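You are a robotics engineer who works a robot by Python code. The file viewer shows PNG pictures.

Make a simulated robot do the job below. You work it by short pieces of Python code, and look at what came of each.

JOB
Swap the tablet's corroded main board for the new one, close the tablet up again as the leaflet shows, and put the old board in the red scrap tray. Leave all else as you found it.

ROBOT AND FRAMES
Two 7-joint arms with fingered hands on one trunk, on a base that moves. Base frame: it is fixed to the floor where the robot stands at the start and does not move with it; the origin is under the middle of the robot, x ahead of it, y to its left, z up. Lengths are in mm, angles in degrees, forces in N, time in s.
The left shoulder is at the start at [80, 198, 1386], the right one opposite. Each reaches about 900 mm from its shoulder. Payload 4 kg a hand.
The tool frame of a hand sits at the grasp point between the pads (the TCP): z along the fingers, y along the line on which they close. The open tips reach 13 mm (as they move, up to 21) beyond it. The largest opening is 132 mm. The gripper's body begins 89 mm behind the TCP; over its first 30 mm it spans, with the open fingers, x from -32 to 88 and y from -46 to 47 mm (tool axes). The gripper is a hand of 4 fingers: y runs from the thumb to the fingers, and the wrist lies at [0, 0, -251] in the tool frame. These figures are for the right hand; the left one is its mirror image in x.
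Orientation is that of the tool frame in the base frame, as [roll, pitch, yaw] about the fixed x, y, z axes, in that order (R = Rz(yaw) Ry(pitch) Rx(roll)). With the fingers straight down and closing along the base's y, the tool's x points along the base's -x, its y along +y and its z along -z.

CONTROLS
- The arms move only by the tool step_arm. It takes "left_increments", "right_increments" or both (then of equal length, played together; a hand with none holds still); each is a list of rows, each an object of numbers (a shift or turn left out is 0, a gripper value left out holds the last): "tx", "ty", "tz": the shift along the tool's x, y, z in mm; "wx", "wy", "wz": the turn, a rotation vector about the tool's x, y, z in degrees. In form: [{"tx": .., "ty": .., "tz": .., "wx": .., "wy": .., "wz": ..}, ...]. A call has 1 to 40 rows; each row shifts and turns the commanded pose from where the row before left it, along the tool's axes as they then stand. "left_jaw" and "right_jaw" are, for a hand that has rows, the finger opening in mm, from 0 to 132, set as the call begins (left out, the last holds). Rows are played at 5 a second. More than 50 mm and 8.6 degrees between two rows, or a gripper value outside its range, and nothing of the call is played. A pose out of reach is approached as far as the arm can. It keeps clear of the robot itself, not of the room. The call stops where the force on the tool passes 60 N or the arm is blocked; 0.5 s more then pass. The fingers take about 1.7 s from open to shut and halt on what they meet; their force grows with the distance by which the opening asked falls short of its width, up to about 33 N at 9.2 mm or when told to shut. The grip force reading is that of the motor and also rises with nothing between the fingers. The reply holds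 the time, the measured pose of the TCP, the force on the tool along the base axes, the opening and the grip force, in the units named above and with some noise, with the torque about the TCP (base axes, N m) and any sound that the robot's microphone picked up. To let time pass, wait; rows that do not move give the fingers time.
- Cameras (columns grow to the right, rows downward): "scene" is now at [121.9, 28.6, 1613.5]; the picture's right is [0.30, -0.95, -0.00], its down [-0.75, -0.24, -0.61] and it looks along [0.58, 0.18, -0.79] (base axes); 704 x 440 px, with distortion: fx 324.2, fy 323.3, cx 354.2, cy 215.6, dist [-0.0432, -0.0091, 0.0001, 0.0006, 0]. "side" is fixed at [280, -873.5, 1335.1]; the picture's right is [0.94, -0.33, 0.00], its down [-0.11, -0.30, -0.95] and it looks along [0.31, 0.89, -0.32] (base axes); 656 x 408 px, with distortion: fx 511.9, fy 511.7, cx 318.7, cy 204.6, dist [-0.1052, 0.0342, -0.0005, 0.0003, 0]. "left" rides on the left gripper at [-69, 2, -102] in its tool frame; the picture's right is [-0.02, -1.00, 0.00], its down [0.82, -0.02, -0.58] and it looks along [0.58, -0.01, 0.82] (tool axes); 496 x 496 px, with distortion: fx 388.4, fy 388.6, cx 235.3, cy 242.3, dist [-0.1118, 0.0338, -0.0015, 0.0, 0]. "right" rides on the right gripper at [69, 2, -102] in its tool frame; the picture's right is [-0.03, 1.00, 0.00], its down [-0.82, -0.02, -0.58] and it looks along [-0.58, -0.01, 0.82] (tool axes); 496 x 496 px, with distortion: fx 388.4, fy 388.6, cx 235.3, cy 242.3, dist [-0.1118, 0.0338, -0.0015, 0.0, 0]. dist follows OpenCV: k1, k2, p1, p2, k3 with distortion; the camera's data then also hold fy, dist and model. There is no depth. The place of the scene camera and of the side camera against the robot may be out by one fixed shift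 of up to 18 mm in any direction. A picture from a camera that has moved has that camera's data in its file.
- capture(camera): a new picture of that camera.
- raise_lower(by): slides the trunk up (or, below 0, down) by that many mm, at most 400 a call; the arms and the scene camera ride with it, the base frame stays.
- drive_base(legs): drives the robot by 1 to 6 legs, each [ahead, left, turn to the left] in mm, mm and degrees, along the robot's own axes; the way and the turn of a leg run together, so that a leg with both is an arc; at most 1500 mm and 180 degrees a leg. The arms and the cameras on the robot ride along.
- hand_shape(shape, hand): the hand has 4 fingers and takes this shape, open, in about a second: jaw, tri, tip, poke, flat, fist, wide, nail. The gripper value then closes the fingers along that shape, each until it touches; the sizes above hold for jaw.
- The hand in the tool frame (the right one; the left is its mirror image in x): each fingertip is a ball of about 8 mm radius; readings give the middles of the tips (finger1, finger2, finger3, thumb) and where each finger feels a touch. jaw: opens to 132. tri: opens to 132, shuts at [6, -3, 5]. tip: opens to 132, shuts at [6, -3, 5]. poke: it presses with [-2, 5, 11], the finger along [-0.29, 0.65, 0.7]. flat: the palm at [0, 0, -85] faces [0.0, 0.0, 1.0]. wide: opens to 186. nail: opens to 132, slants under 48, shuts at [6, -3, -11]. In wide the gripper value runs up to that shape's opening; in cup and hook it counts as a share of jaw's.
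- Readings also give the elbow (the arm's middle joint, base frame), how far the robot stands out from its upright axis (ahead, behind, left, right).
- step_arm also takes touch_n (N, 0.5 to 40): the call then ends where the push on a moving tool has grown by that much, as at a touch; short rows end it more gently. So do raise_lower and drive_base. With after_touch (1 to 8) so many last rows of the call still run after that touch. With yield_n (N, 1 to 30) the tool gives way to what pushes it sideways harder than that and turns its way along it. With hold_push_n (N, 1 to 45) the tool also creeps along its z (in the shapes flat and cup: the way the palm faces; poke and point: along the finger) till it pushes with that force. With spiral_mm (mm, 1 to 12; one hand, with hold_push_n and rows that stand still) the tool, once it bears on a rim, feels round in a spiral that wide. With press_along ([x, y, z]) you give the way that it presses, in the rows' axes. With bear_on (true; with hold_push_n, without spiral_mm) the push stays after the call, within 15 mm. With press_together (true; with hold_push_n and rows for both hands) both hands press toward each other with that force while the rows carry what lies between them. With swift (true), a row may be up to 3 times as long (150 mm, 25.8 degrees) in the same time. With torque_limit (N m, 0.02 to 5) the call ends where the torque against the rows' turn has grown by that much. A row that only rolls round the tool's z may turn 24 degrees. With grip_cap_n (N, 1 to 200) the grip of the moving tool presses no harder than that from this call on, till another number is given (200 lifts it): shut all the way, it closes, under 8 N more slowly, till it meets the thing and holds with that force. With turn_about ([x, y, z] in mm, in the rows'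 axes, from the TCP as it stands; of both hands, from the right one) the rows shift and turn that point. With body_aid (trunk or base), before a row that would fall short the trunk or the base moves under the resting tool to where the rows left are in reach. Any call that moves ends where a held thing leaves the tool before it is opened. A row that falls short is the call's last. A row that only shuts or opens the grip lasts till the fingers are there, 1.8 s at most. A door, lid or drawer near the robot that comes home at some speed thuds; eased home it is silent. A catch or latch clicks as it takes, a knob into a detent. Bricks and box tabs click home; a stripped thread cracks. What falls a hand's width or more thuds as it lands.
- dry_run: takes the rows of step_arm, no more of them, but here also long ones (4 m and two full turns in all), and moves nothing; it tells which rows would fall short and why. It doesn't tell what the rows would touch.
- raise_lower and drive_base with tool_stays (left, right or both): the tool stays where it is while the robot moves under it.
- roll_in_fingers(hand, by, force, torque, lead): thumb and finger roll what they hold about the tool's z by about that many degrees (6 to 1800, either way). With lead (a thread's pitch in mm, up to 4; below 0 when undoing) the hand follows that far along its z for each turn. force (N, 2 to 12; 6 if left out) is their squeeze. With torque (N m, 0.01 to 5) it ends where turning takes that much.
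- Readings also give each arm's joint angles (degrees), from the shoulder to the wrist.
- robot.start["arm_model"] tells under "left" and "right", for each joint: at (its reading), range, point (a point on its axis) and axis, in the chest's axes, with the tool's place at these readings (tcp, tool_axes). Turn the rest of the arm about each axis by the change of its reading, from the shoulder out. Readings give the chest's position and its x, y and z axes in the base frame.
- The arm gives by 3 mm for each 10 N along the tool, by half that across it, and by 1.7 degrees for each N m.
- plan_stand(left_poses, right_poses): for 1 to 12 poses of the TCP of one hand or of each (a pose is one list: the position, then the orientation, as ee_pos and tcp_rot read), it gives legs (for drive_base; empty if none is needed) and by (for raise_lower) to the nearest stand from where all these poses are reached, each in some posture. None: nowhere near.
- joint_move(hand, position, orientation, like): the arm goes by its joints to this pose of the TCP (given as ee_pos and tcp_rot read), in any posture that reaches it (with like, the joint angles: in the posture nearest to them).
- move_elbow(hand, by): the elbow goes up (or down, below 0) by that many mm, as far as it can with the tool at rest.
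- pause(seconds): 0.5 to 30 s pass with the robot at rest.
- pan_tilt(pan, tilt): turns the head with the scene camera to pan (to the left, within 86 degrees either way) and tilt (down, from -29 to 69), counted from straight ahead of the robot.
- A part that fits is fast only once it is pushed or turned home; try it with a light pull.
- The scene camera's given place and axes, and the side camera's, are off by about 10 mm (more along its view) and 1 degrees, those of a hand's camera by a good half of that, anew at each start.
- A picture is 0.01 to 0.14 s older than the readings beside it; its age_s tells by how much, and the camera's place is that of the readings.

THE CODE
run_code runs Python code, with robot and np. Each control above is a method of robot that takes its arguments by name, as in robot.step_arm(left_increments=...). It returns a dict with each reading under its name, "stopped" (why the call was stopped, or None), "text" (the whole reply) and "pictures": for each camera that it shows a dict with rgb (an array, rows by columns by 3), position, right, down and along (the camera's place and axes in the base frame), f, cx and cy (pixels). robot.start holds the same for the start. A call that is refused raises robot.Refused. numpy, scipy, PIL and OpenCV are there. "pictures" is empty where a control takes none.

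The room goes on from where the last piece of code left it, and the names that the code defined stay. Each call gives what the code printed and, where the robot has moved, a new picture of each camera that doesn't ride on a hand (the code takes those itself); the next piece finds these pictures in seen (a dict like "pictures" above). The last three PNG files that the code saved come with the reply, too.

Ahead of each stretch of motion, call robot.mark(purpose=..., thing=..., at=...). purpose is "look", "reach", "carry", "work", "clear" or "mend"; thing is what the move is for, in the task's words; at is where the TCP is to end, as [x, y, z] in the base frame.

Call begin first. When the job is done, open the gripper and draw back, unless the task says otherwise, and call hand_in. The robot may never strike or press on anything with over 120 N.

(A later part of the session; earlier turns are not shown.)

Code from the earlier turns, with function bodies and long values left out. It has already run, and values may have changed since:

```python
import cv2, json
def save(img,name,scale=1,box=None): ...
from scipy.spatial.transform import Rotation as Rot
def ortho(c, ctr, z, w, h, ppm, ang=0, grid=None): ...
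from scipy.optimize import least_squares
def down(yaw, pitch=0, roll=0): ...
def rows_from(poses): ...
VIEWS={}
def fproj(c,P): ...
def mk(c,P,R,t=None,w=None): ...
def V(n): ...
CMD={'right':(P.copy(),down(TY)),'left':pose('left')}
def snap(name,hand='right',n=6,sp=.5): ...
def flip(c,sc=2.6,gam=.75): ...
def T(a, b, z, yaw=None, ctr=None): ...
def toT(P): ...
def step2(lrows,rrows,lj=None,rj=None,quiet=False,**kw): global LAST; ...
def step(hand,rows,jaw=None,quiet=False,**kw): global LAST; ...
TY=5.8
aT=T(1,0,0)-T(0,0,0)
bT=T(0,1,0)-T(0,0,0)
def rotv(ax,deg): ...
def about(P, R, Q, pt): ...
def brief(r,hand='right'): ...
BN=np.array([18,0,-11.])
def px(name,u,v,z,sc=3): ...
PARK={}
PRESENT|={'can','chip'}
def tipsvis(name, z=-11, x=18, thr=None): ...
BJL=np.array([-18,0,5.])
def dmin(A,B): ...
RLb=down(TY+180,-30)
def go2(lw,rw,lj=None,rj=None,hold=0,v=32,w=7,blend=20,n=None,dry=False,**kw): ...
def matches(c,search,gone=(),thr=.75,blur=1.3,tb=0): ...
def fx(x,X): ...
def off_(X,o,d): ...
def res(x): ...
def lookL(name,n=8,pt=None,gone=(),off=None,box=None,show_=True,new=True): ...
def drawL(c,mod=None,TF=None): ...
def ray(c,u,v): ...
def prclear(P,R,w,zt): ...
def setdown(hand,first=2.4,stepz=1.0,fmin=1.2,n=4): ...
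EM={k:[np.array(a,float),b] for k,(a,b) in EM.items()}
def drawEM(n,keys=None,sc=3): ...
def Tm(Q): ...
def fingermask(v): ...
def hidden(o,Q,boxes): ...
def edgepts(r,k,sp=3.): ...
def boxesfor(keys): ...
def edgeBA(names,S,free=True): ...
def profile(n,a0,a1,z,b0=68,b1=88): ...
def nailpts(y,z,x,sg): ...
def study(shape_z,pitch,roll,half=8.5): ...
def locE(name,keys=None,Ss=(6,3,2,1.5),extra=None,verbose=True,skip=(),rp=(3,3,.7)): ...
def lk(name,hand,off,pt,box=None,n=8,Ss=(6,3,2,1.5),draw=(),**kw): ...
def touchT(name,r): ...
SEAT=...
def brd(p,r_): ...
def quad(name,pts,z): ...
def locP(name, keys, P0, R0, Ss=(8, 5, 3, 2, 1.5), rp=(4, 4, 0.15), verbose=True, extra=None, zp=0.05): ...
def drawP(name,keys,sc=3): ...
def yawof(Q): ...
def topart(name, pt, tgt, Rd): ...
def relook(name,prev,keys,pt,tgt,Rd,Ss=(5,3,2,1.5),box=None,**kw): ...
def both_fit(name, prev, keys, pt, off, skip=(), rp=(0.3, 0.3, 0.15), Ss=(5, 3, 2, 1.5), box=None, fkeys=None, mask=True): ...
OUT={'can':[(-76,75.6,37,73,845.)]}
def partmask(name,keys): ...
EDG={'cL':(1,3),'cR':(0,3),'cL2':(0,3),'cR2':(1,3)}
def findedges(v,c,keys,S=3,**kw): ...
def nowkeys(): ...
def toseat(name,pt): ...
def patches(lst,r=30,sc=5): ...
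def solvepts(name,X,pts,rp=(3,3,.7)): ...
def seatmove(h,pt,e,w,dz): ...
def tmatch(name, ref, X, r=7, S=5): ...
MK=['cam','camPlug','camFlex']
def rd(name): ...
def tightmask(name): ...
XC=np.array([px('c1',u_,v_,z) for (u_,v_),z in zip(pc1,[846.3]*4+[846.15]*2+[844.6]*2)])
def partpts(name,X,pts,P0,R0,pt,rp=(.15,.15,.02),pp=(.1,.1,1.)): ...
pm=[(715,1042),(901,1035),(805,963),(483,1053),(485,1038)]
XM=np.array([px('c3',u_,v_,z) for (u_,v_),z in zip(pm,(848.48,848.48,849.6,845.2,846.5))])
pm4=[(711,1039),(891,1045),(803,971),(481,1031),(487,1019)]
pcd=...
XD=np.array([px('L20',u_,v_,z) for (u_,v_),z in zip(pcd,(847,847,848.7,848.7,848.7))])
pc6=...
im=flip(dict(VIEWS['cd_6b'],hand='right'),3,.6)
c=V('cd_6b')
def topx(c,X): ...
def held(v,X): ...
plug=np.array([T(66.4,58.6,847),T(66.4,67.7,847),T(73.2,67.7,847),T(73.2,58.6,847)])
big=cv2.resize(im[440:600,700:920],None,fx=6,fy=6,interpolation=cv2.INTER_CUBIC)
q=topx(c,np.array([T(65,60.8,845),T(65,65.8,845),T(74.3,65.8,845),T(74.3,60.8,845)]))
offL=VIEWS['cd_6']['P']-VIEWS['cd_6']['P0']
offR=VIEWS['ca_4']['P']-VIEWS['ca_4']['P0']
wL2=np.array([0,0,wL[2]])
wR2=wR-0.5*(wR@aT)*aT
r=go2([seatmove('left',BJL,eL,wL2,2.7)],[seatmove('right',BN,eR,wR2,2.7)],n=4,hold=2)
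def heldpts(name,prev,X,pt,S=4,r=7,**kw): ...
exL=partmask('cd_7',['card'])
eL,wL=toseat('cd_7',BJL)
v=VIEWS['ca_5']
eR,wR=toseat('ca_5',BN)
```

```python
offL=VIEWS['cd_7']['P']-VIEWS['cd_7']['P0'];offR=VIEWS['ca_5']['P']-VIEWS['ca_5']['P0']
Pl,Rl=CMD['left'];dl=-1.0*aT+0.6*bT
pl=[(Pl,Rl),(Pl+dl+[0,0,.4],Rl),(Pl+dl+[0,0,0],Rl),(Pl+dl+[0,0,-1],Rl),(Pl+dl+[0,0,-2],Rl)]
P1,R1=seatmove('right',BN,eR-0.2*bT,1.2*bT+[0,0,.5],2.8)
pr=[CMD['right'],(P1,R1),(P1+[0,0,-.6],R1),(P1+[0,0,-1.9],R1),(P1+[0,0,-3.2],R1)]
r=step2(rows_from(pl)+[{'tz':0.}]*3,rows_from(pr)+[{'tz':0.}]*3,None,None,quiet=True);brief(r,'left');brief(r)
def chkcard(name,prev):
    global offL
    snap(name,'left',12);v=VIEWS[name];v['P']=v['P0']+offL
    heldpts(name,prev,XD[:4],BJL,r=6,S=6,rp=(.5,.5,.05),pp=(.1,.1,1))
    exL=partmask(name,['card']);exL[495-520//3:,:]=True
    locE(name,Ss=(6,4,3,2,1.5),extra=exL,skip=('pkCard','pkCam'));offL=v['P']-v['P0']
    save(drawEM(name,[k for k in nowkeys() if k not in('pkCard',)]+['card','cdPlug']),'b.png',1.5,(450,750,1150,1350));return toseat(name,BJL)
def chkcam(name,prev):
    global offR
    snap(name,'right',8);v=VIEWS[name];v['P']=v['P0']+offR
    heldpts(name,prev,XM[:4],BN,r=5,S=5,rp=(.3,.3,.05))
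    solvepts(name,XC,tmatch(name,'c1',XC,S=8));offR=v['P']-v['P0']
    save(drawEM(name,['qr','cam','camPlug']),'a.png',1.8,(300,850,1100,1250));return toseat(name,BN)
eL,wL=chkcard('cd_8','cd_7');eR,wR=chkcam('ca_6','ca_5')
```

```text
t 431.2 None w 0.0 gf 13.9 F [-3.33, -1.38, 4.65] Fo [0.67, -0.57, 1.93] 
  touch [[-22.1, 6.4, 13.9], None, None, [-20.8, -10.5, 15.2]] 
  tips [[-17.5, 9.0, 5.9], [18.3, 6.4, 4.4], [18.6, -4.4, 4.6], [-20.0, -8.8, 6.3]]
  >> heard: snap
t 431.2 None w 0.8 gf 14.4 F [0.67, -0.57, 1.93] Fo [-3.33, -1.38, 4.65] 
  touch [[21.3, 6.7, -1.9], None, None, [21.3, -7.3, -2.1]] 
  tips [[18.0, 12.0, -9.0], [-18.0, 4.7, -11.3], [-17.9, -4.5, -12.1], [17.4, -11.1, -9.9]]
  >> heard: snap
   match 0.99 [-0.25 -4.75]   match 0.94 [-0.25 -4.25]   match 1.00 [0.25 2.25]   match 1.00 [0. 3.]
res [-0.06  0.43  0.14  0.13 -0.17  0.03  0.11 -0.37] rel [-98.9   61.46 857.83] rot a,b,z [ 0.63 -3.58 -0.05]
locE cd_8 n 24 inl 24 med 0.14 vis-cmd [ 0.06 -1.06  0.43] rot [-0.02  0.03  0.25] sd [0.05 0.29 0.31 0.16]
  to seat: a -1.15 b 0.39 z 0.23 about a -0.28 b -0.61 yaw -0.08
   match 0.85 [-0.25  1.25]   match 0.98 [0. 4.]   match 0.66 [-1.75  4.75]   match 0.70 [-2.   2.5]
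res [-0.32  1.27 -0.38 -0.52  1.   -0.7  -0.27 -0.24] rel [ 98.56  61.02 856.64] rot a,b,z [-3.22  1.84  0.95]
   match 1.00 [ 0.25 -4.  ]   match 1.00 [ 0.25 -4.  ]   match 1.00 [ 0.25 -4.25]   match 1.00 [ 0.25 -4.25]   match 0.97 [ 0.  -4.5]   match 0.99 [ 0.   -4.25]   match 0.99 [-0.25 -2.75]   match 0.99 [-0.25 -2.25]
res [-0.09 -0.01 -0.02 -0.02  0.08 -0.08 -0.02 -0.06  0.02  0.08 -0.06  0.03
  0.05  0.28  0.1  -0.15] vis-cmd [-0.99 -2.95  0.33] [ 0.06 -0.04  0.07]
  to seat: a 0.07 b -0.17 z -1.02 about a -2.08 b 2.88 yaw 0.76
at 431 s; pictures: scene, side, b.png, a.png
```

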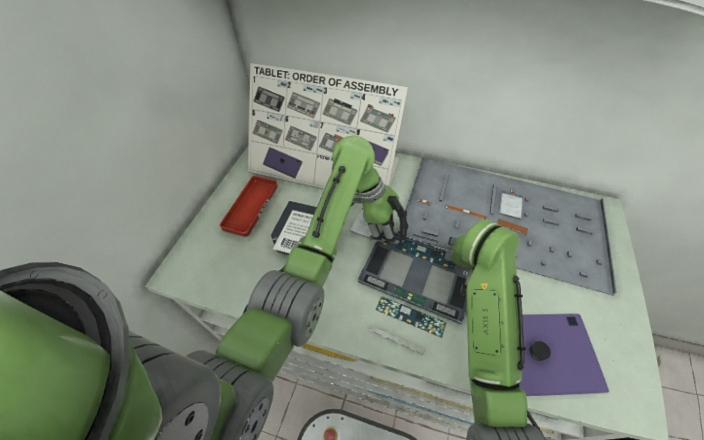

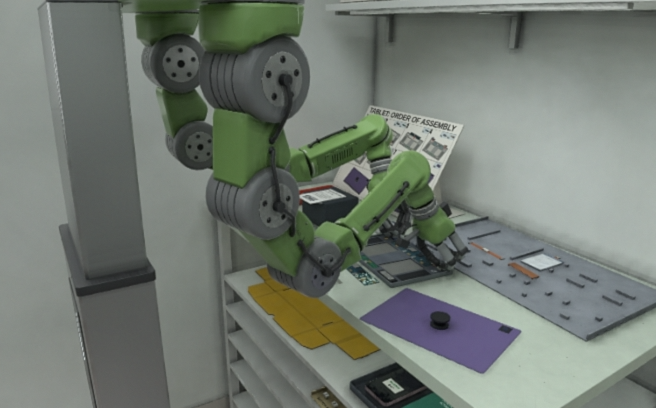

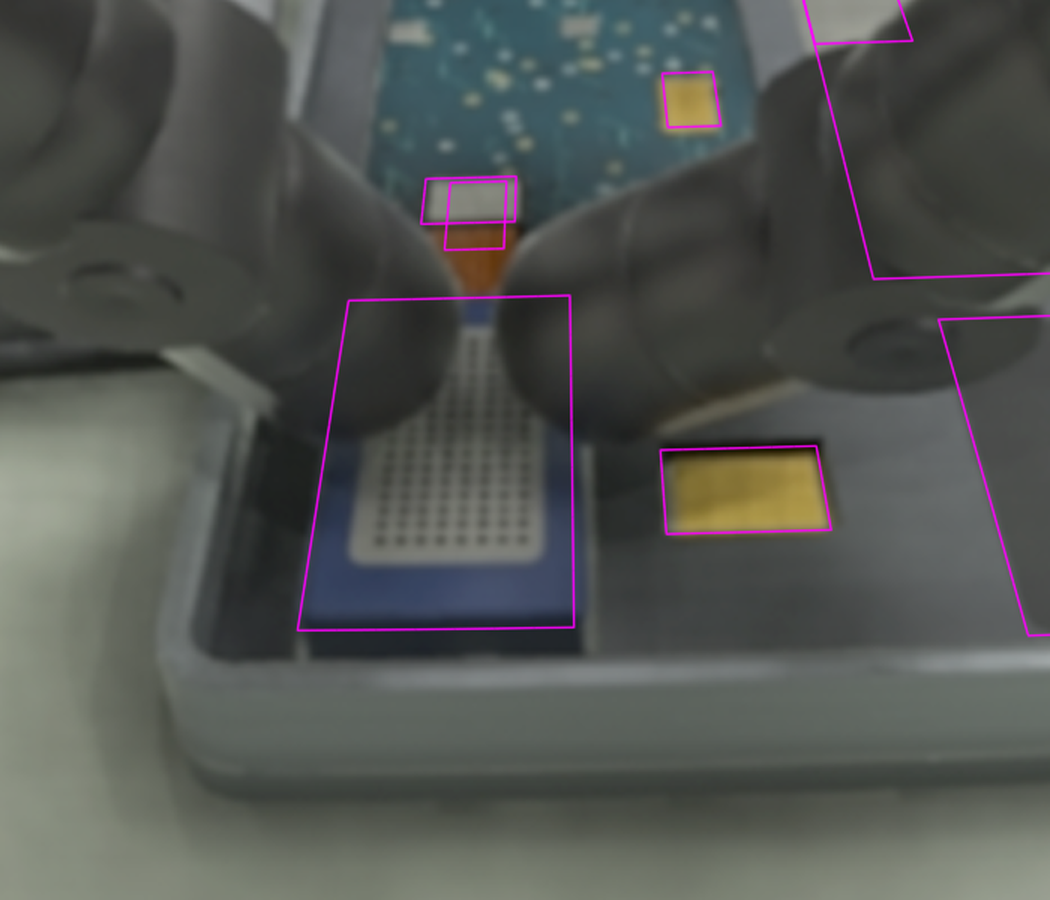

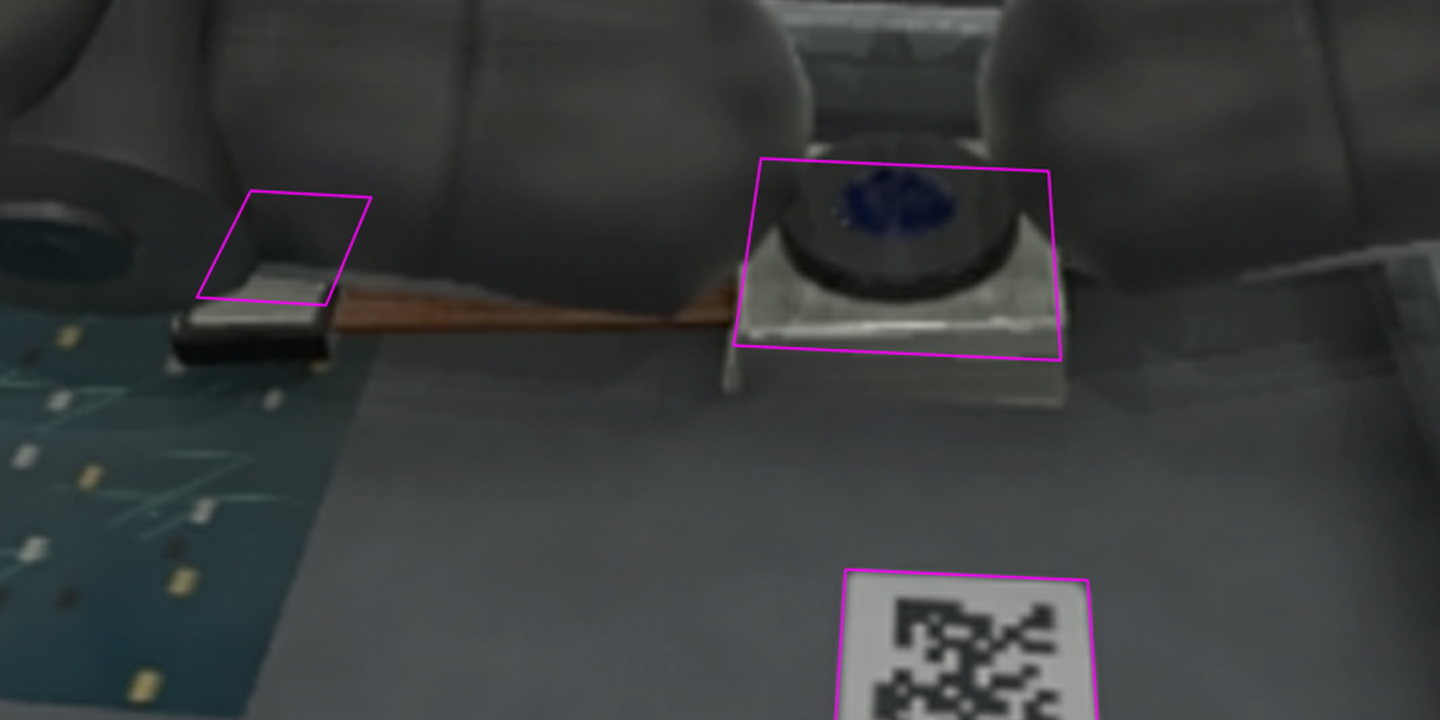

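```python
print([l for l in r['text'].split('\n') if 'heard' in l or 'sound' in l])
o_=(300,850);pm6=[(o_[0]+x/1.8,o_[1]+y/1.8) for x,y in[(740,342),(1066,329),(896,203),(327,361),(335,331)]]
pm6=[(int(round(a_)),int(round(b_))) for a_,b_ in pm6]
save(patches([('c3',pm),('ca_6',pm6)],r=26,sc=5),'a.png')
partpts('ca_6',XM,pm6,SEAT['cam'][0]+[0,0,.6],SEAT['cam'][1],BN,rp=(.15,.1,.02));eR,wR=toseat('ca_6',BN)
def sideview(lname,rname):
    snap('tmpL','left',24);VIEWS['tmpL']['P'],VIEWS['tmpL']['R']=VIEWS[lname]['P'],VIEWS[lname]['R']
    im=flip(dict(VIEWS['tmpL'],hand='right'),3,.6);c=V('tmpL');v=VIEWS[rname]
    big=cv2.resize(im[440:600,700:920],None,fx=6,fy=6,interpolation=cv2.INTER_CUBIC)
    for X_,col in((held(v,plug),(255,0,255)),(plug,(0,255,255)),(np.array([T(96.7,36.3,846.3),T(96.7,45.6,846.3),T(106,45.6,846.3),T(106,36.3,846.3)]),(0,255,255))):
        cv2.polylines(big,[np.round((topx(c,X_)-[700,440]+.5)*6-.5).astype(np.int32)],True,col,1)
    save(big,'b.png')
sideview('cd_8','ca_6')
```

```text
['heard: snap']
res [ 0.23  0.14 -0.15 -0.06 -0.26  0.13 -0.24  0.32  0.42 -0.43] rel [ 98.69  60.89 857.07] rot a,b,z [ 0.09 -0.25 -0.1 ]
  to seat: a 0.20 b -0.31 z -0.59 about a -0.91 b 1.58 yaw -3.53
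at 431 s; pictures: a.png, b.png
```

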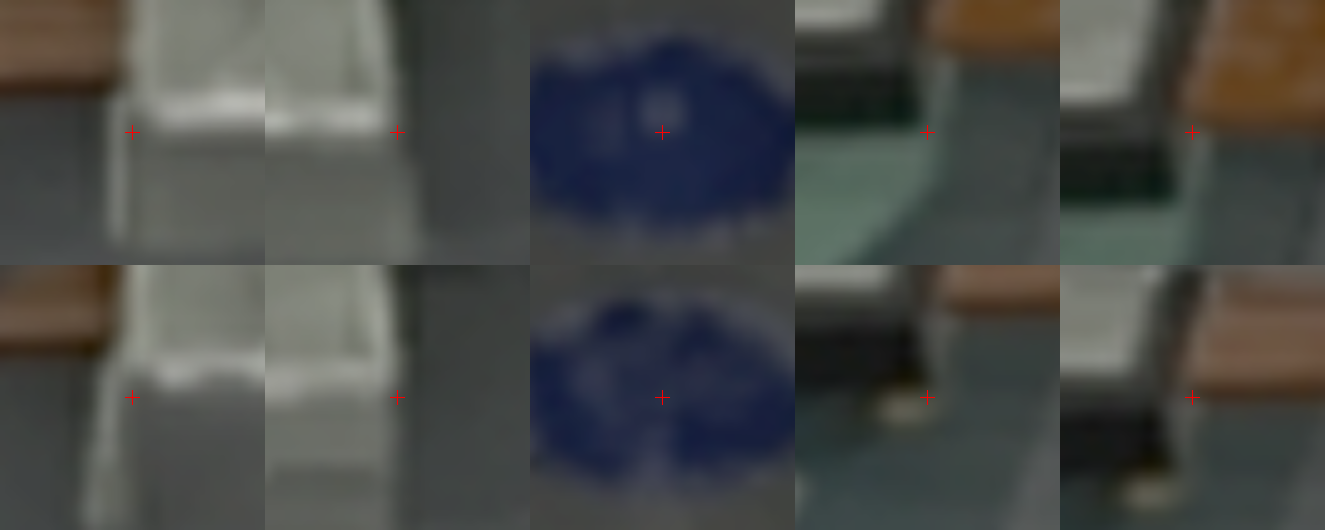

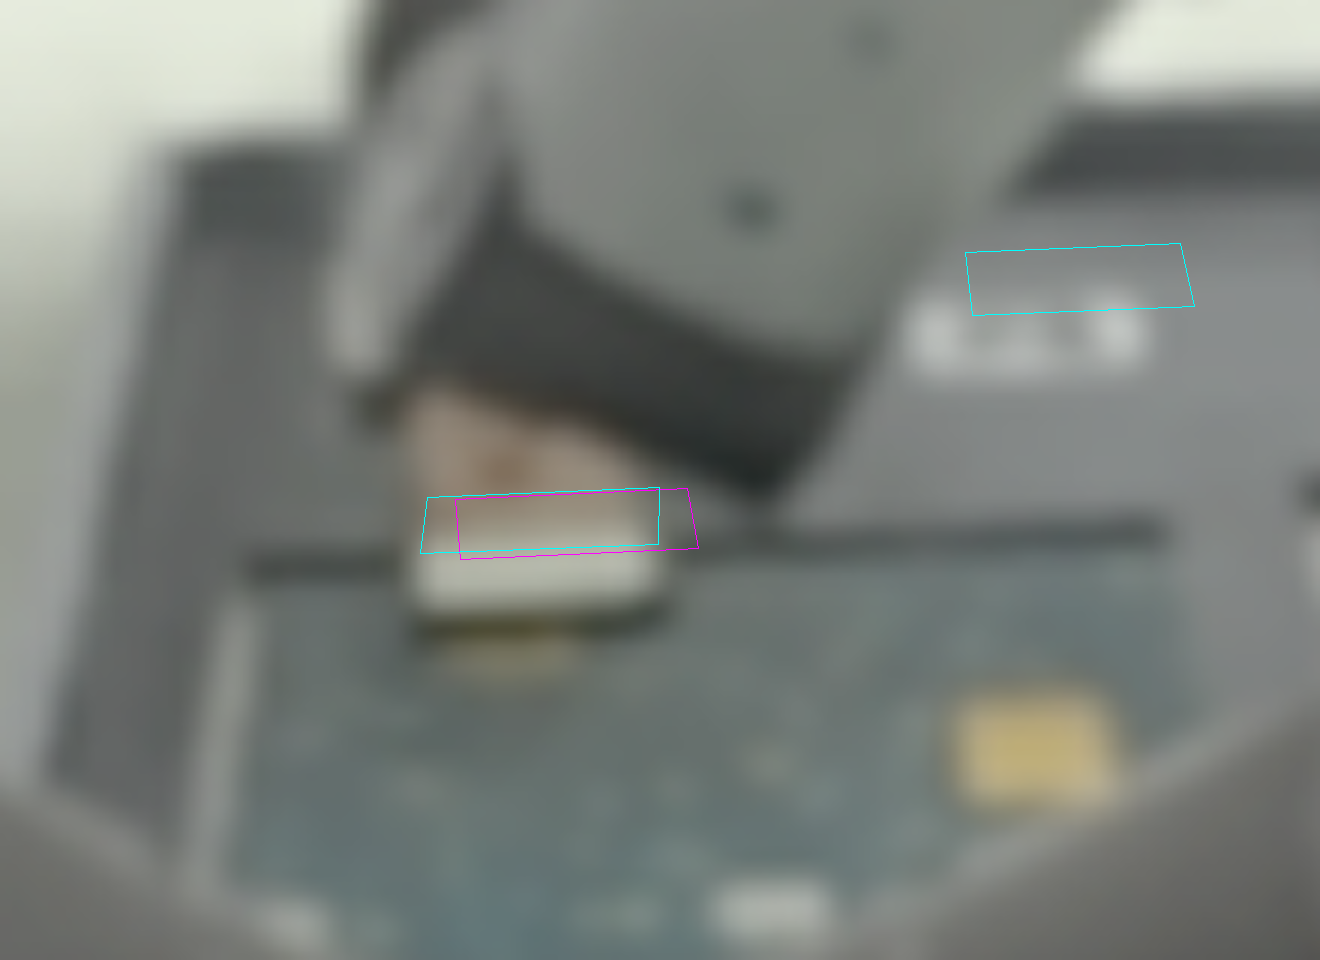

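```python
robot.mark(purpose='work',thing='camera module (press it home)',at=list(map(float,SEAT['cam'][0])))
P1,R1=seatmove('right',BN,0.1*aT-0.1*bT,1.4*bT-0.5*aT+[0,0,-3.3],0.3)
r=step('right',rows_from([CMD['right'],(P1,R1),(P1,R1),(P1+[0,0,-1.5],R1)])+[{'tz':0.}]*3,quiet=True);brief(r)
eR,wR=chkcam('ca_7','ca_6')
```

```text
t 432.5 None w 0.6 gf 13.6 F [-0.59, 0.35, 0.51] Fo [-2.89, -1.45, 4.03] 
  touch [[21.2, 6.7, -1.9], None, None, [22.2, -7.6, -2.4]] 
  tips [[18.0, 12.0, -9.0], [-18.0, 4.7, -11.3], [-17.9, -4.5, -12.1], [17.4, -11.1, -9.9]]
  >> heard: snap
   match 0.97 [-0.75  0.  ]   match 0.95 [-0.75  0.25]   match 0.55 [-2.25 -0.25]   match 0.86 [ 0.25 -0.5 ]
res [ 0.04  0.01 -0.62 -0.28  1.1   0.01 -0.49  0.16] rel [ 98.5   61.46 856.56] rot a,b,z [1.18 0.29 0.41]
   match 1.00 [ 0.5  -0.25]   match 1.00 [ 0.5  -0.25]   match 1.00 [ 0.5  -0.25]   match 1.00 [ 0.5  -0.25]   match 0.98 [ 0.5 -0.5]   match 0.99 [ 0.5  -0.25]   match 0.99 [ 0.   -0.25]   match 0.99 [0.   0.25]
res [-0.07 -0.   -0.09  0.   -0.01 -0.06  0.02 -0.06  0.06  0.17 -0.01 -0.05
  0.09  0.19  0.06 -0.24] vis-cmd [-0.94 -3.02  0.34] [0.06 0.03 0.04]
  to seat: a -0.16 b 0.32 z 0.03 about a 0.95 b 0.66 yaw 0.21
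at 433 s; pictures: scene, side, a.png
```

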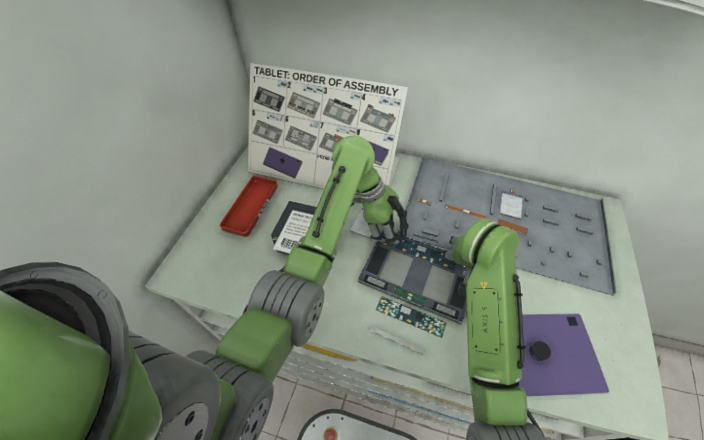

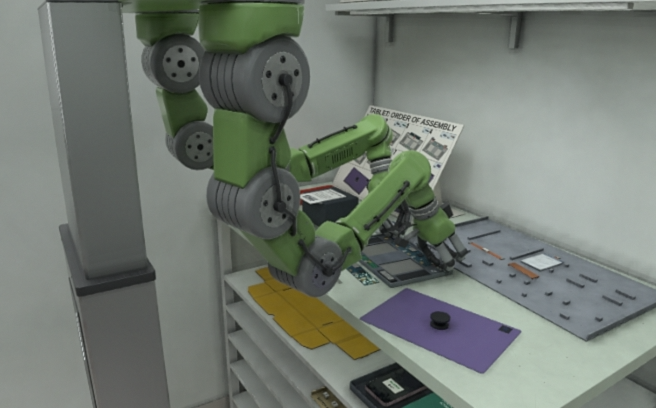

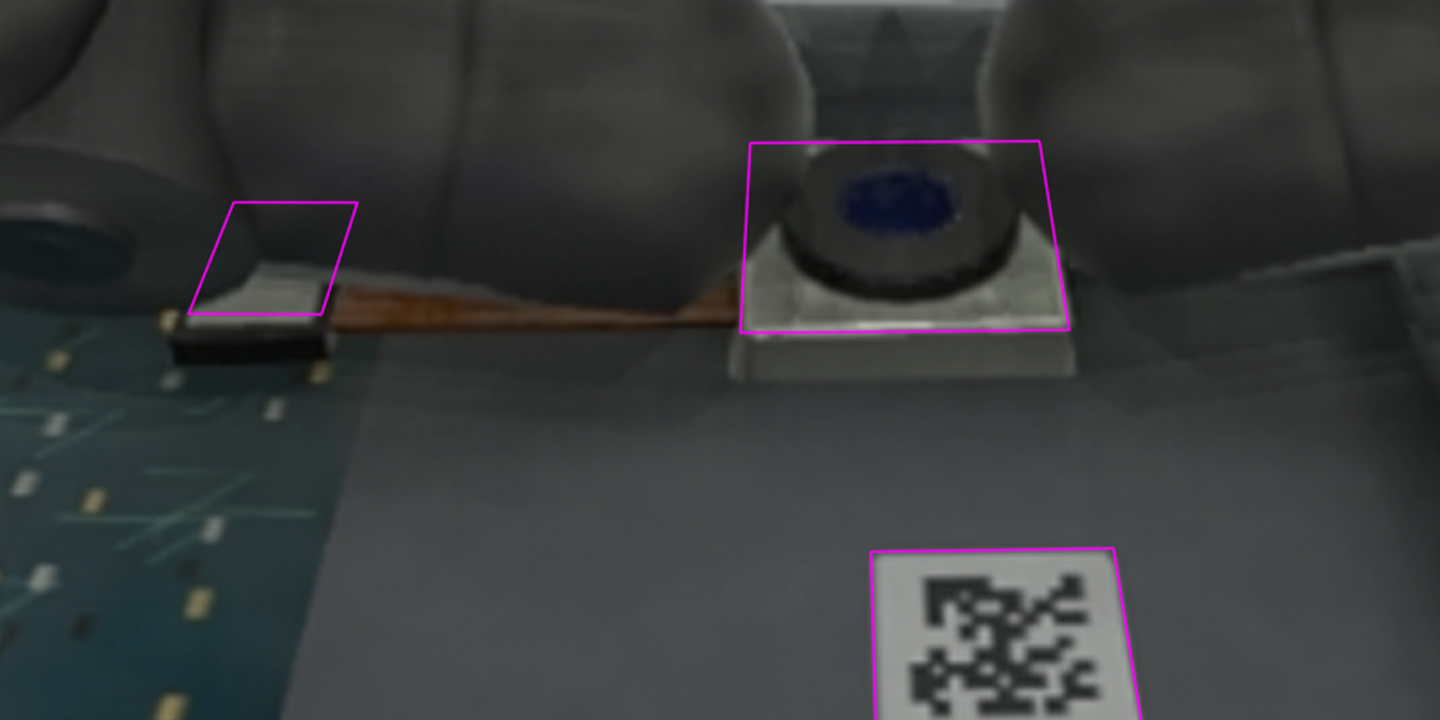

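```python
Pl,Rl=CMD['left'];Pr,Rr=CMD['right']
robot.mark(purpose='clear',thing='card module and camera module',at=list(map(float,Pr+[0,0,10])))
pl=[(Pl,Rl)]+[(Pl+d,Rl) for d in(np.array([0,0,.6])-.3*bT,np.array([0,0,1.4])-.5*bT,np.array([0,0,2.4])-.5*bT,np.array([0,0,4.])-.5*bT,np.array([0,0,7.5])-.5*bT,np.array([0,0,11.])-.5*bT)]
pr=[(Pr,Rr)]+[(Pr+[0,0,z],Rr) for z in(0,.3,1,2.5,6,9.5)]
r=step2(rows_from(pl)+[{'tz':0.}]*2,rows_from(pr)+[{'tz':0.}]*2,5.5,11,quiet=True);brief(r,'left');brief(r)
PRESENT.add('card');PRESENT.add('cam')
snap('ca_8','right',8);v=VIEWS['ca_8'];v['P']=v['P0']+offR;solvepts('ca_8',XC,tmatch('ca_8','c1',XC,S=8));offR=v['P']-v['P0']
locP('ca_8',MK,v['P'],v['R'],Ss=(4,3,2,1.5),zp=1);toseat('ca_8',BN);save(drawEM('ca_8',['qr']+MK),'a.png',1.8,(300,850,1100,1300))
snap('cd_9','left',12);v=VIEWS['cd_9'];v['P']=v['P0']+offL;ex=np.zeros((496,496),bool);ex[495-520//3:,:]=True
locE('cd_9',Ss=(6,4,3,2,1.5),extra=ex,skip=('card','cardlab'));offL=v['P']-v['P0'];save(drawEM('cd_9',nowkeys()+['cdPlug']),'b.png',1.5,(450,750,1150,1350))
```

```text
t 435.6 None w 6.8 gf 0.2 F [-0.17, -0.3, -0.1] Fo [-0.07, -0.05, 0.34] 
  touch None 
  tips [[-18.4, 10.9, 4.4], [18.3, 9.9, 4.7], [18.3, -10.9, 6.1], [-18.8, -11.2, 4.7]]
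t 435.6 None w 11.0 gf 0.0 F [-0.07, -0.05, 0.34] Fo [-0.17, -0.3, -0.1] 
  touch None 
  tips [[17.4, 13.9, -12.3], [-18.2, 12.8, -11.0], [-18.2, -12.9, -11.1], [18.2, -12.2, -11.1]]
   match 1.00 [ 2.25 -1.5 ]   match 1.00 [ 1.75 -1.5 ]   match 1.00 [ 1.75 -2.25]   match 1.00 [ 2.5  -2.25]   match 0.99 [ 4.  -2.5]   match 0.99 [ 4.25 -2.5 ]   match 0.93 [1.5  1.25]   match 0.99 [0.75 0.5 ]
res [ 0.02  0.02 -0.14 -0.01 -0.03 -0.06  0.   -0.03  0.14 -0.21 -0.07  0.43
  0.13 -0.48 -0.03  0.24] vis-cmd [ 0.18 -3.43 -0.5 ] [-0.03  0.07  0.03]
locP ca_8 n 35 inl 26 med 0.21 d [-0.03 -0.43  0.04  0.    0.   -1.13] sd [0.12 0.06 0.11 0.07 0.07 0.17]
  to seat: a 0.01 b -0.06 z 0.04 about a -0.00 b 0.00 yaw -1.13
locE cd_9 n 57 inl 45 med 0.31 vis-cmd [0.55 0.11 0.6 ] rot [-0.18  0.14 -0.33] sd [0.08 0.23 0.24 0.04]
at 436 s; pictures: scene, side, a.png, b.png
```

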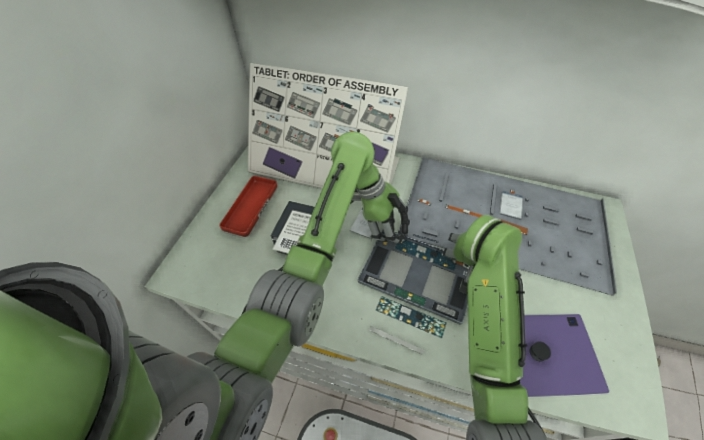

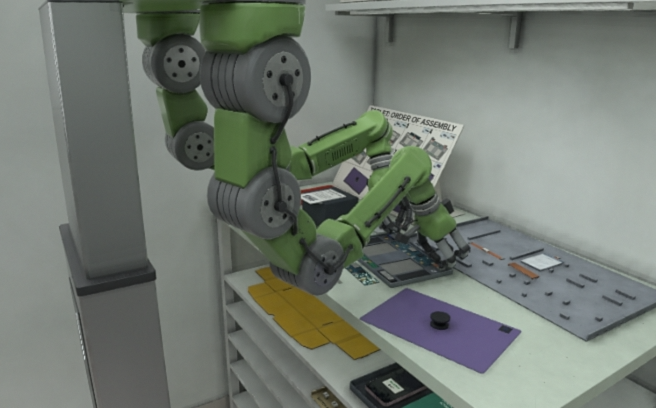

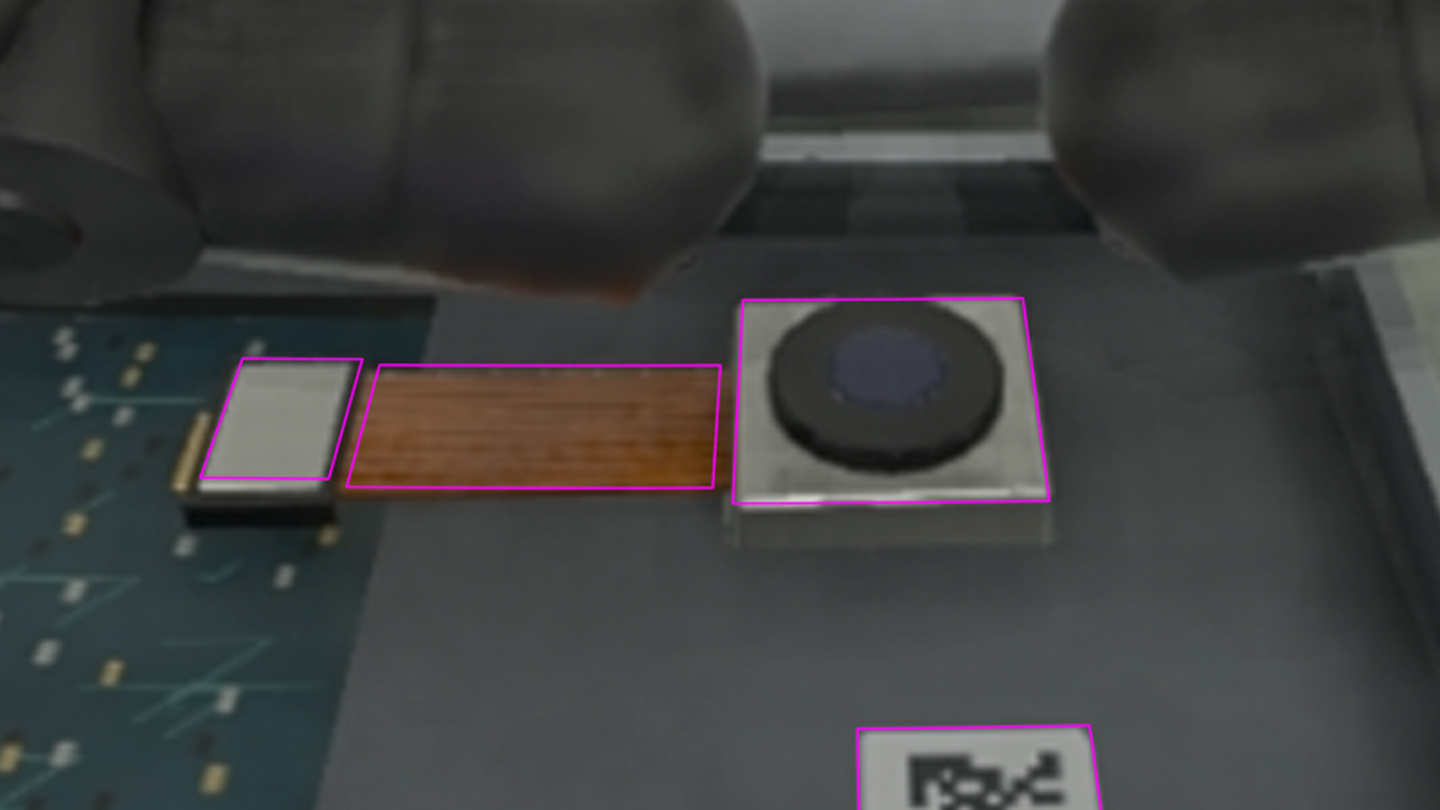

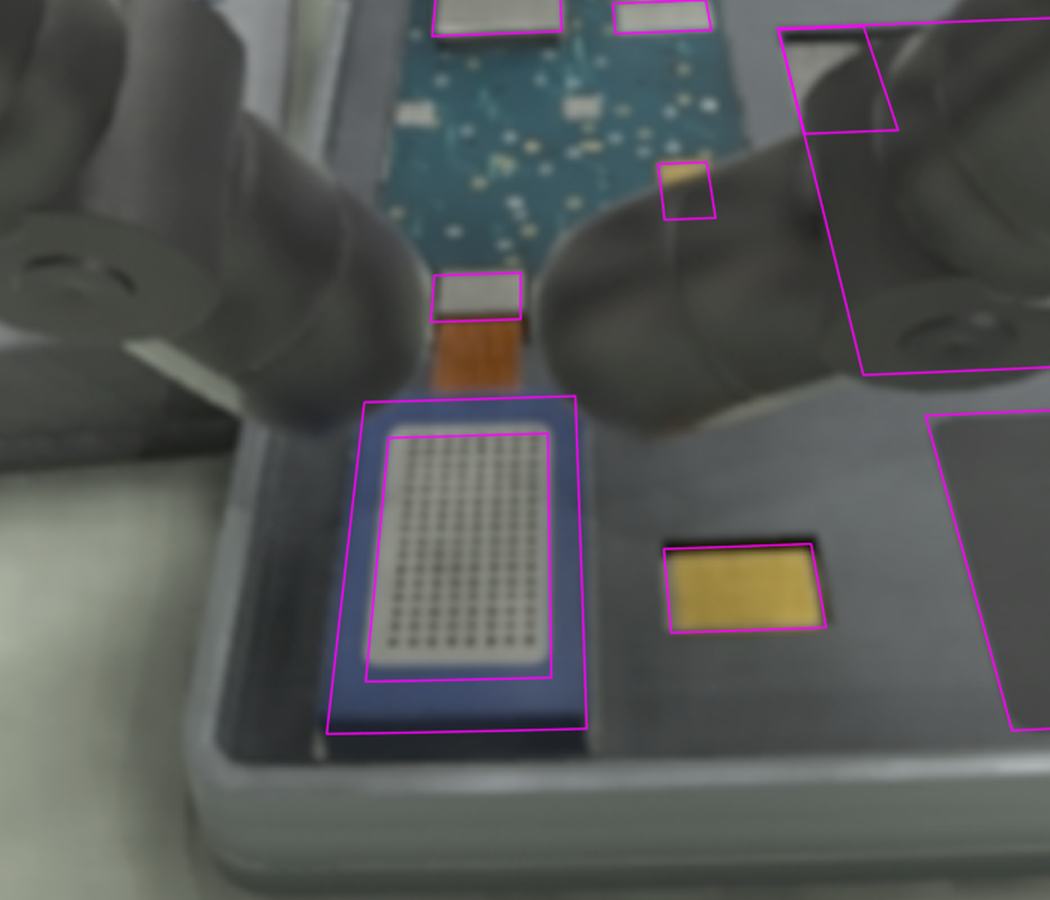

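```python
def rect_view(name,z,ctr=(-95,55),w=70,h=60,ppm=11):
    c=V(name);return np.clip((ortho(c,T(*ctr,z),z,w,h,ppm,ang=TY-90)/255.)**.65*255,0,255).astype(np.uint8)
XS=np.array([px('L19',u_,v_,846.15) for u_,v_ in[(904,1051),(1012,1048),(1019,1110),(907,1114),(1160,1182)]]+[px('L19',628,1208,850.5)]+[px('L19',993,719,846.15)])
v=VIEWS['cd_9'];solvepts('cd_9',XS,tmatch('cd_9','L19',XS,S=5),rp=(1,1,.5));print(np.round(toT(v['P']+v['R']@BJL),2))
pts=tmatch('cd_9','L19',XD[:4],S=6,r=6);partpts('cd_9',XD[:4],pts,v['P'],v['R'],BJL,rp=(.5,.3,.1),pp=(.3,.3,.3));toseat('cd_9',BJL)
save(np.vstack([np.hstack([rect_view(n_,z) for n_ in('L19','cd_9')]) for z in(846.15,848.7)]),'b.png')
```

```text
match 0.92 [0.75 2.25]   match 0.97 [0.5  1.75]   match 0.98 [1.   2.25]   match 0.98 [1.   2.75]   match 0.99 [1.25 1.5 ]   match 0.99 [0.25 3.75]   match 0.96 [0.25 0.  ]
res [-0.14 -0.19  0.31  0.03 -0.05 -0.18 -0.25 -0.38  0.14  0.59  0.13 -0.04
 -0.22  0.22] vis-cmd [0.65 1.18 0.53] [-0.4   0.58 -0.13]
[-99.85  61.38 868.6 ]
   match 0.71 [ 6. -6.]   match 0.59 [-1.75  0.75]   match 0.99 [0. 0.]   match 1.00 [ 0.   -0.25]
res [-3.8   3.15  3.81 -2.78  0.33 -1.17 -0.36  0.88] rel [-99.04  60.55 867.31] rot a,b,z [ 2.04 -2.08 -1.35]
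  to seat: a 0.81 b -0.83 z -1.29 about a 2.04 b -2.08 yaw -1.35
at 436 s; pictures: b.png
```

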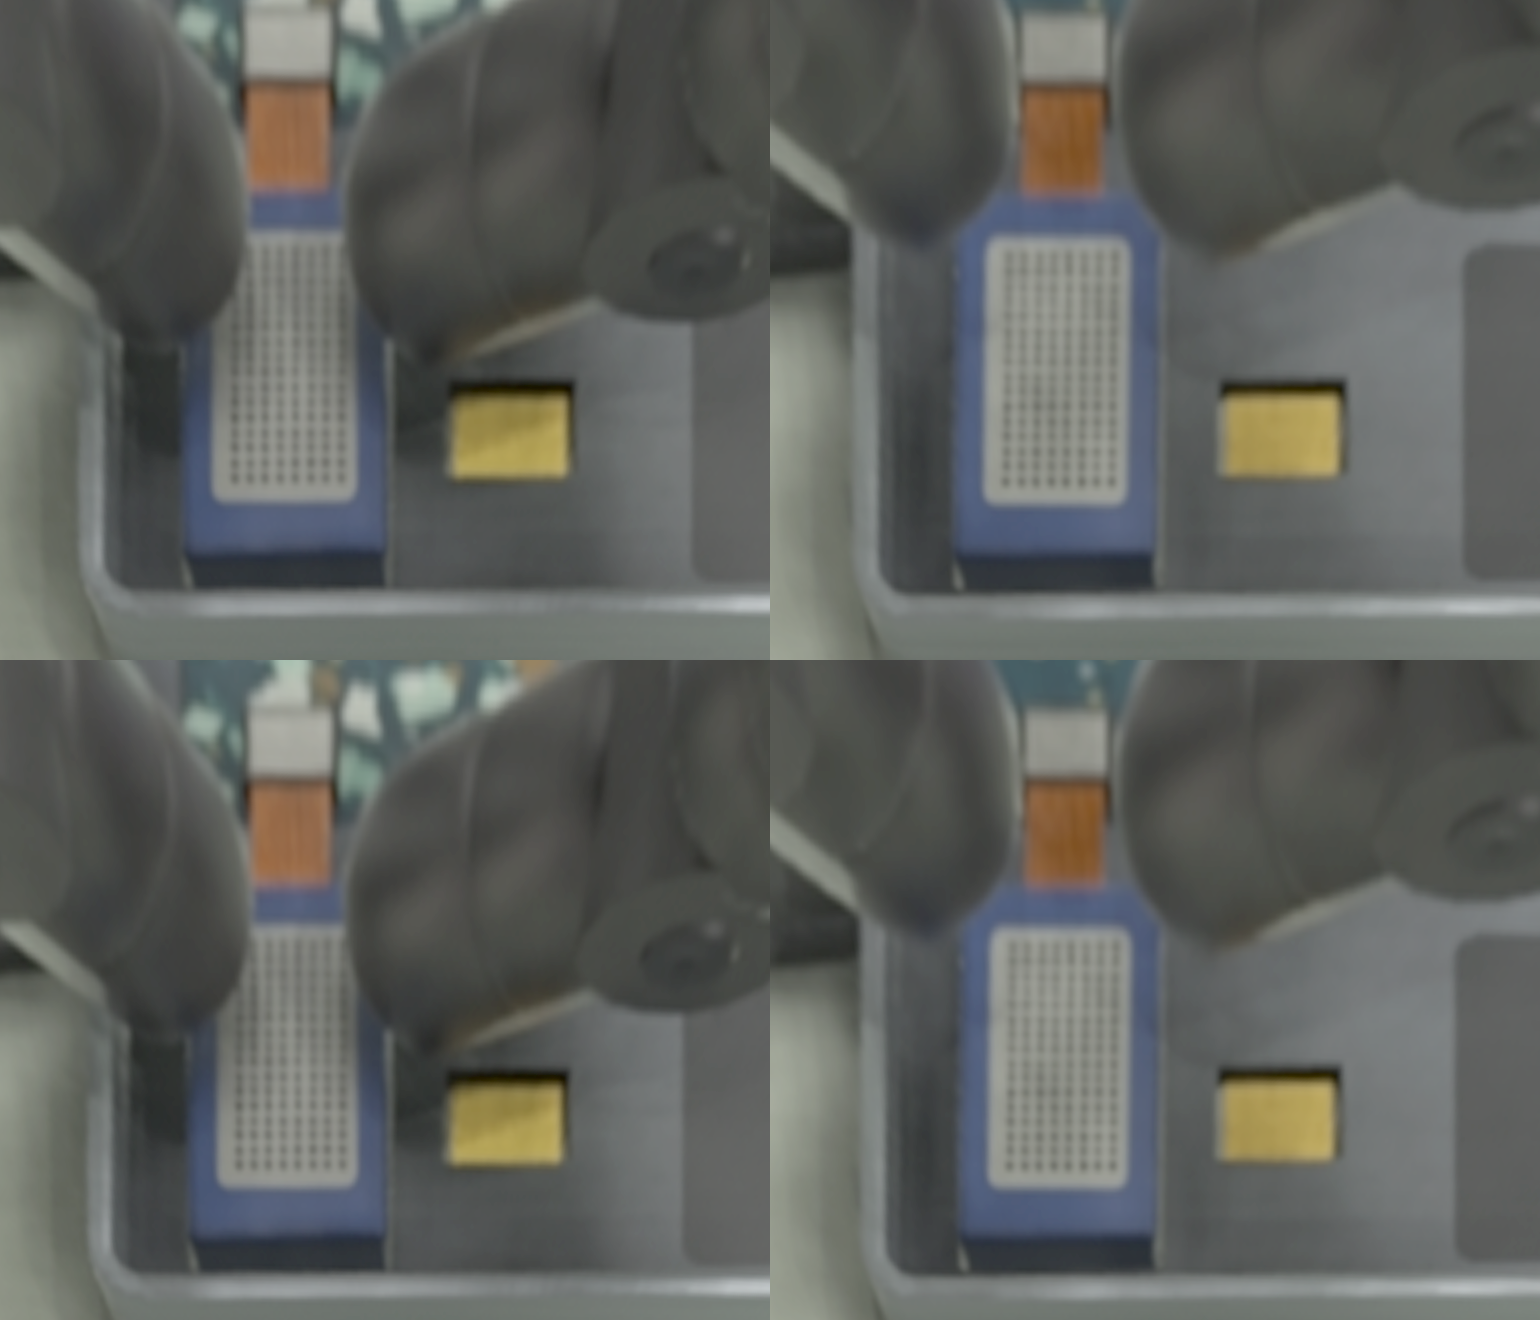

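```python
_nk=nowkeys
def nowkeys():return [k for k in _nk() if k!='sock']
def recmd(name,hand):
    # command that would now give the measured pose of an old view
    snap('tmp',hand,3);d=CMD[hand][0]-rd('tmp');return rd(name)+d
Pr,Rr=CMD['right'];Pl,Rl=CMD['left']
Pf=recmd('fL_park','right');Rf0=PARK['tabL'][1];print(Pf-PARK['tabL'][0])
Ps=recmd('fS_park','left');print(Ps-PARK['tabS'][0], np.round(PARK['tabS'][1]@RLb.T,3))
Rf1=rotv([0,0,1],-2.5)@Rf0
Pt=about(Pf,Rf0,rotv([0,0,1],-2.5),BN)[0]+[0,0,7]
rw=[(Pr+[0,0,14],Rr),(Pt+[0,0,14],Rf1),(Pt,Rf1)]
Rs=down(TY+130,-27);Pst=T(-95,80,893)-Rs@BJL
lw=[(Pl+[0,0,14],Rl),(Pst,Rs)]
if go2(lw,rw,n=9,dry=True):
    robot.mark(purpose='reach',thing='long flex cable (right hand) and short flex cable (left hand)',at=list(map(float,Pt-[0,0,8])))
    r=go2(lw,rw,rj=15,n=9,hold=0);brief(r)
    r=robot.hand_shape(shape='nail',hand='left');LAST=r;print(r['stopped'],r['left_fingertips'])
EM['fLa']=[quad('f1',[(235,1023),(700,1021),(700,1109),(198,1112)],846.6),'any'];EDG['fLa']=(0,1)
EM['fLb']=[quad('f1',[(920,1016),(1360,1008),(1405,1093),(920,1106)],846.6),'any'];EDG['fLb']=(0,1)
EM['fLp1']=[quad('f1',[(173,1020),(227,1018),(186,1106),(125,1107)],847.0),'light']
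EM['fLp2']=[quad('f1',[(1374,1001),(1416,999),(1472,1082),(1425,1086)],847.0),'light']
FK=['tabL','fLa','fLb','fLp1','fLp2']
for k in FK:print(k,EM[k][0])
OUT['tabL']=[(-6.5,6,-65,48,847.2),(-4.5,4,-18,-1,849.5)]
P_,R_=locP('f1',FK,VIEWS['f1']['P'],VIEWS['f1']['R'],Ss=(3,2,1.5));print(np.round(toT(P_+R_@BN),2))
relook('fL_1','fL_park',FK,BN,T(.8,-9.6,864),SEAT['tabL'][1],Ss=(10,6,4,3,2,1.5),box=(0,750,1488,1350))
```

```text
[-1.21  2.13  1.22]
[ 2.43 -0.65  5.07] [[ 1. -0.  0.]
 [-0.  1.  0.]
 [-0.  0.  1.]]
9 rows every row is in reach
left fingertips at the last pose, as now bent (base frame): [[875.0, 193.0, 892.0], [898.0, 171.0, 909.0], [914.0, 186.0, 908.0], [890.0, 209.0, 892.0]]
right fingertips at the last pose, as now bent (base frame): [[1035.0, 74.0, 863.0], [1068.0, 78.0, 878.0], [1072.0, 52.0, 87
t 437.9 None w 14.1 gf 0.1 F [0.6, -0.1, 0.2] Fo None 
  touch None 
  tips [[17.2, 15.7, -10.7], [-18.3, 14.5, -12.0], [-17.3, -15.1, -10.7], [17.8, -14.9, -11.5]]
None [[-18.3, 73.6, 5.8], [17.7, 71.6, 6.3], [17.1, -72.9, 6.2], [-18.4, -72.9, 5.4]]
tabL [ -4.26   3.67 -17.51  -1.54 849.47]
fLa [ -5.84   4.56 -59.44 -18.46 846.6 ]
fLb [ -5.47   5.    -0.04  40.19 846.6 ]
fLp1 [ -5.96   4.46 -65.28 -60.3  847.  ]
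fLp2 [ -5.5    4.97  41.81  46.02 847.  ]
locP f1 n 56 inl 35 med 0.29 d [ 0.03  0.31 -0.36  0.    0.02 -0.  ] sd [0.03 0.05 0.05 0.07 0.05 0.06]
[ -1.02  -9.77 862.19]
locP fL_1 n 54 inl 36 med 0.32 d [-2.54  0.01 -1.65 -0.    0.    1.36] sd [0.03 0.06 0.05 0.07 0.05 0.07]
  rel [  0.59 -11.63 862.35] yaw 1.36
at 439 s; pictures: scene, side, a.png
```

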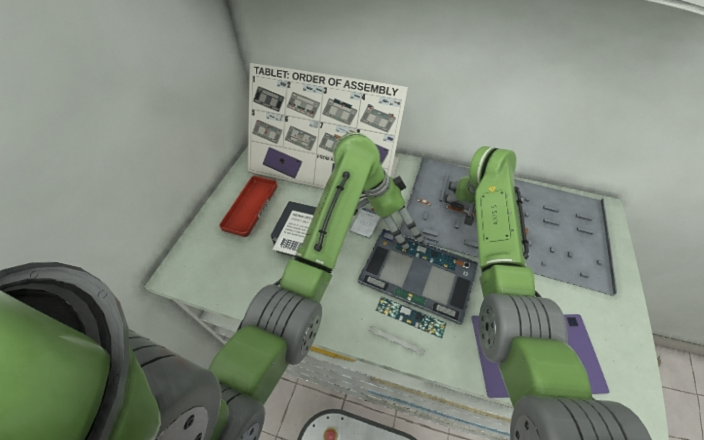

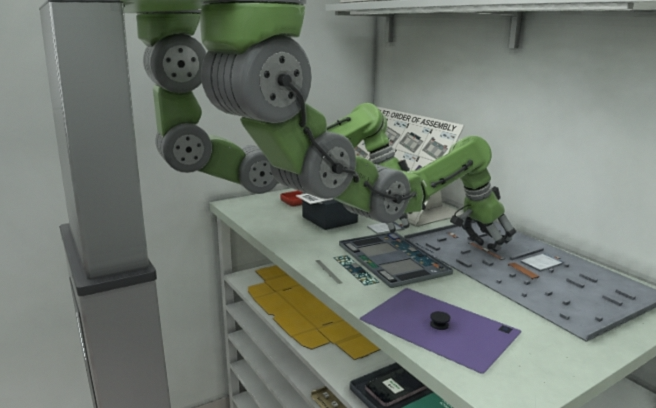

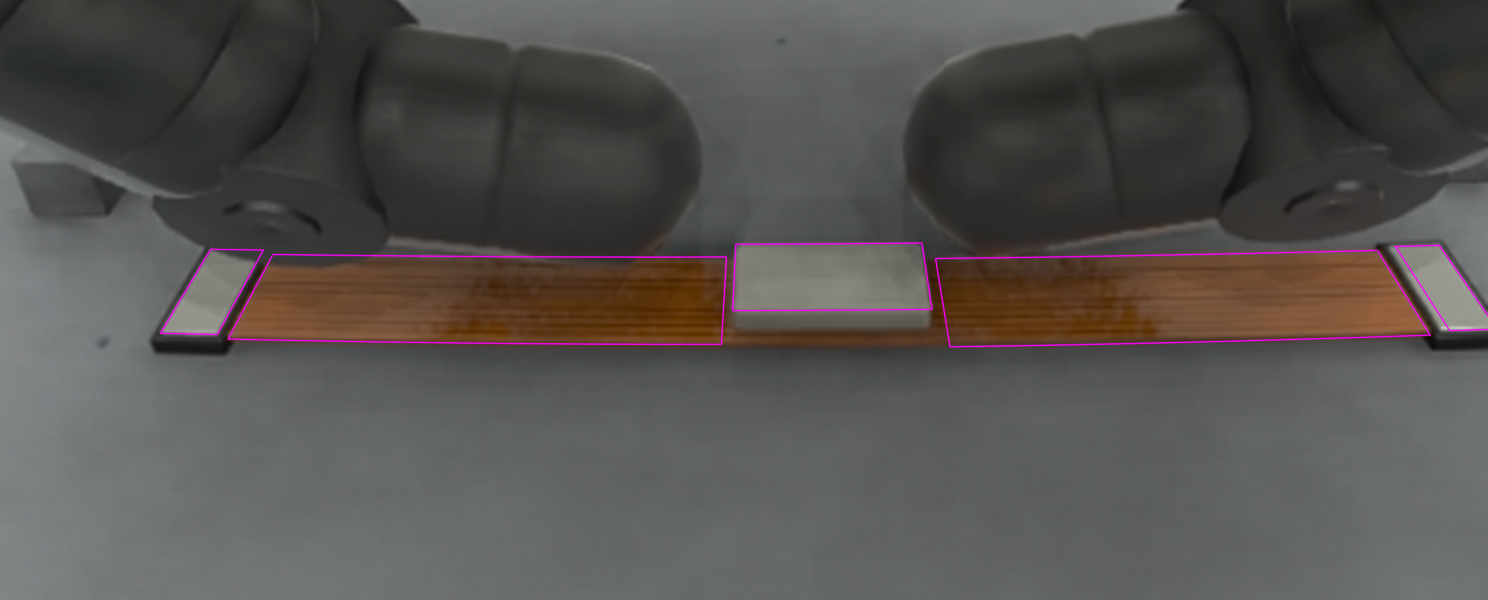

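```python
tgF=T(.8,-9.6,855.5)
r=go2(None,[topart('fL_1',BN,tgF,SEAT['tabL'][1])],lj=7,n=4,hold=2);brief(r)
relook('fL_2','fL_1',FK,BN,tgF,SEAT['tabL'][1],Ss=(5,3,2,1.5),box=(0,750,1488,1350))
```

```text
move [ 0.07 -2.04 -6.85] yaw -1.36
t 440.6 None w 14.1 gf 0.0 F [0.08, 0.12, -0.01] Fo [-0.2, -0.07, -0.09] 
  touch None 
  tips [[18.2, 14.4, -11.6], [-18.3, 14.5, -12.0], [-17.3, -15.1, -10.7], [17.8, -14.9, -11.5]]
locP fL_2 n 22 inl 19 med 0.14 d [-0.15  0.17  0.41 -0.01 -0.   -0.12] sd [9.97 0.9  0.39 0.07 0.07 0.09]
  rel [  0.62  -9.78 855.91] yaw -0.12
at 441 s; pictures: scene, side, a.png
```

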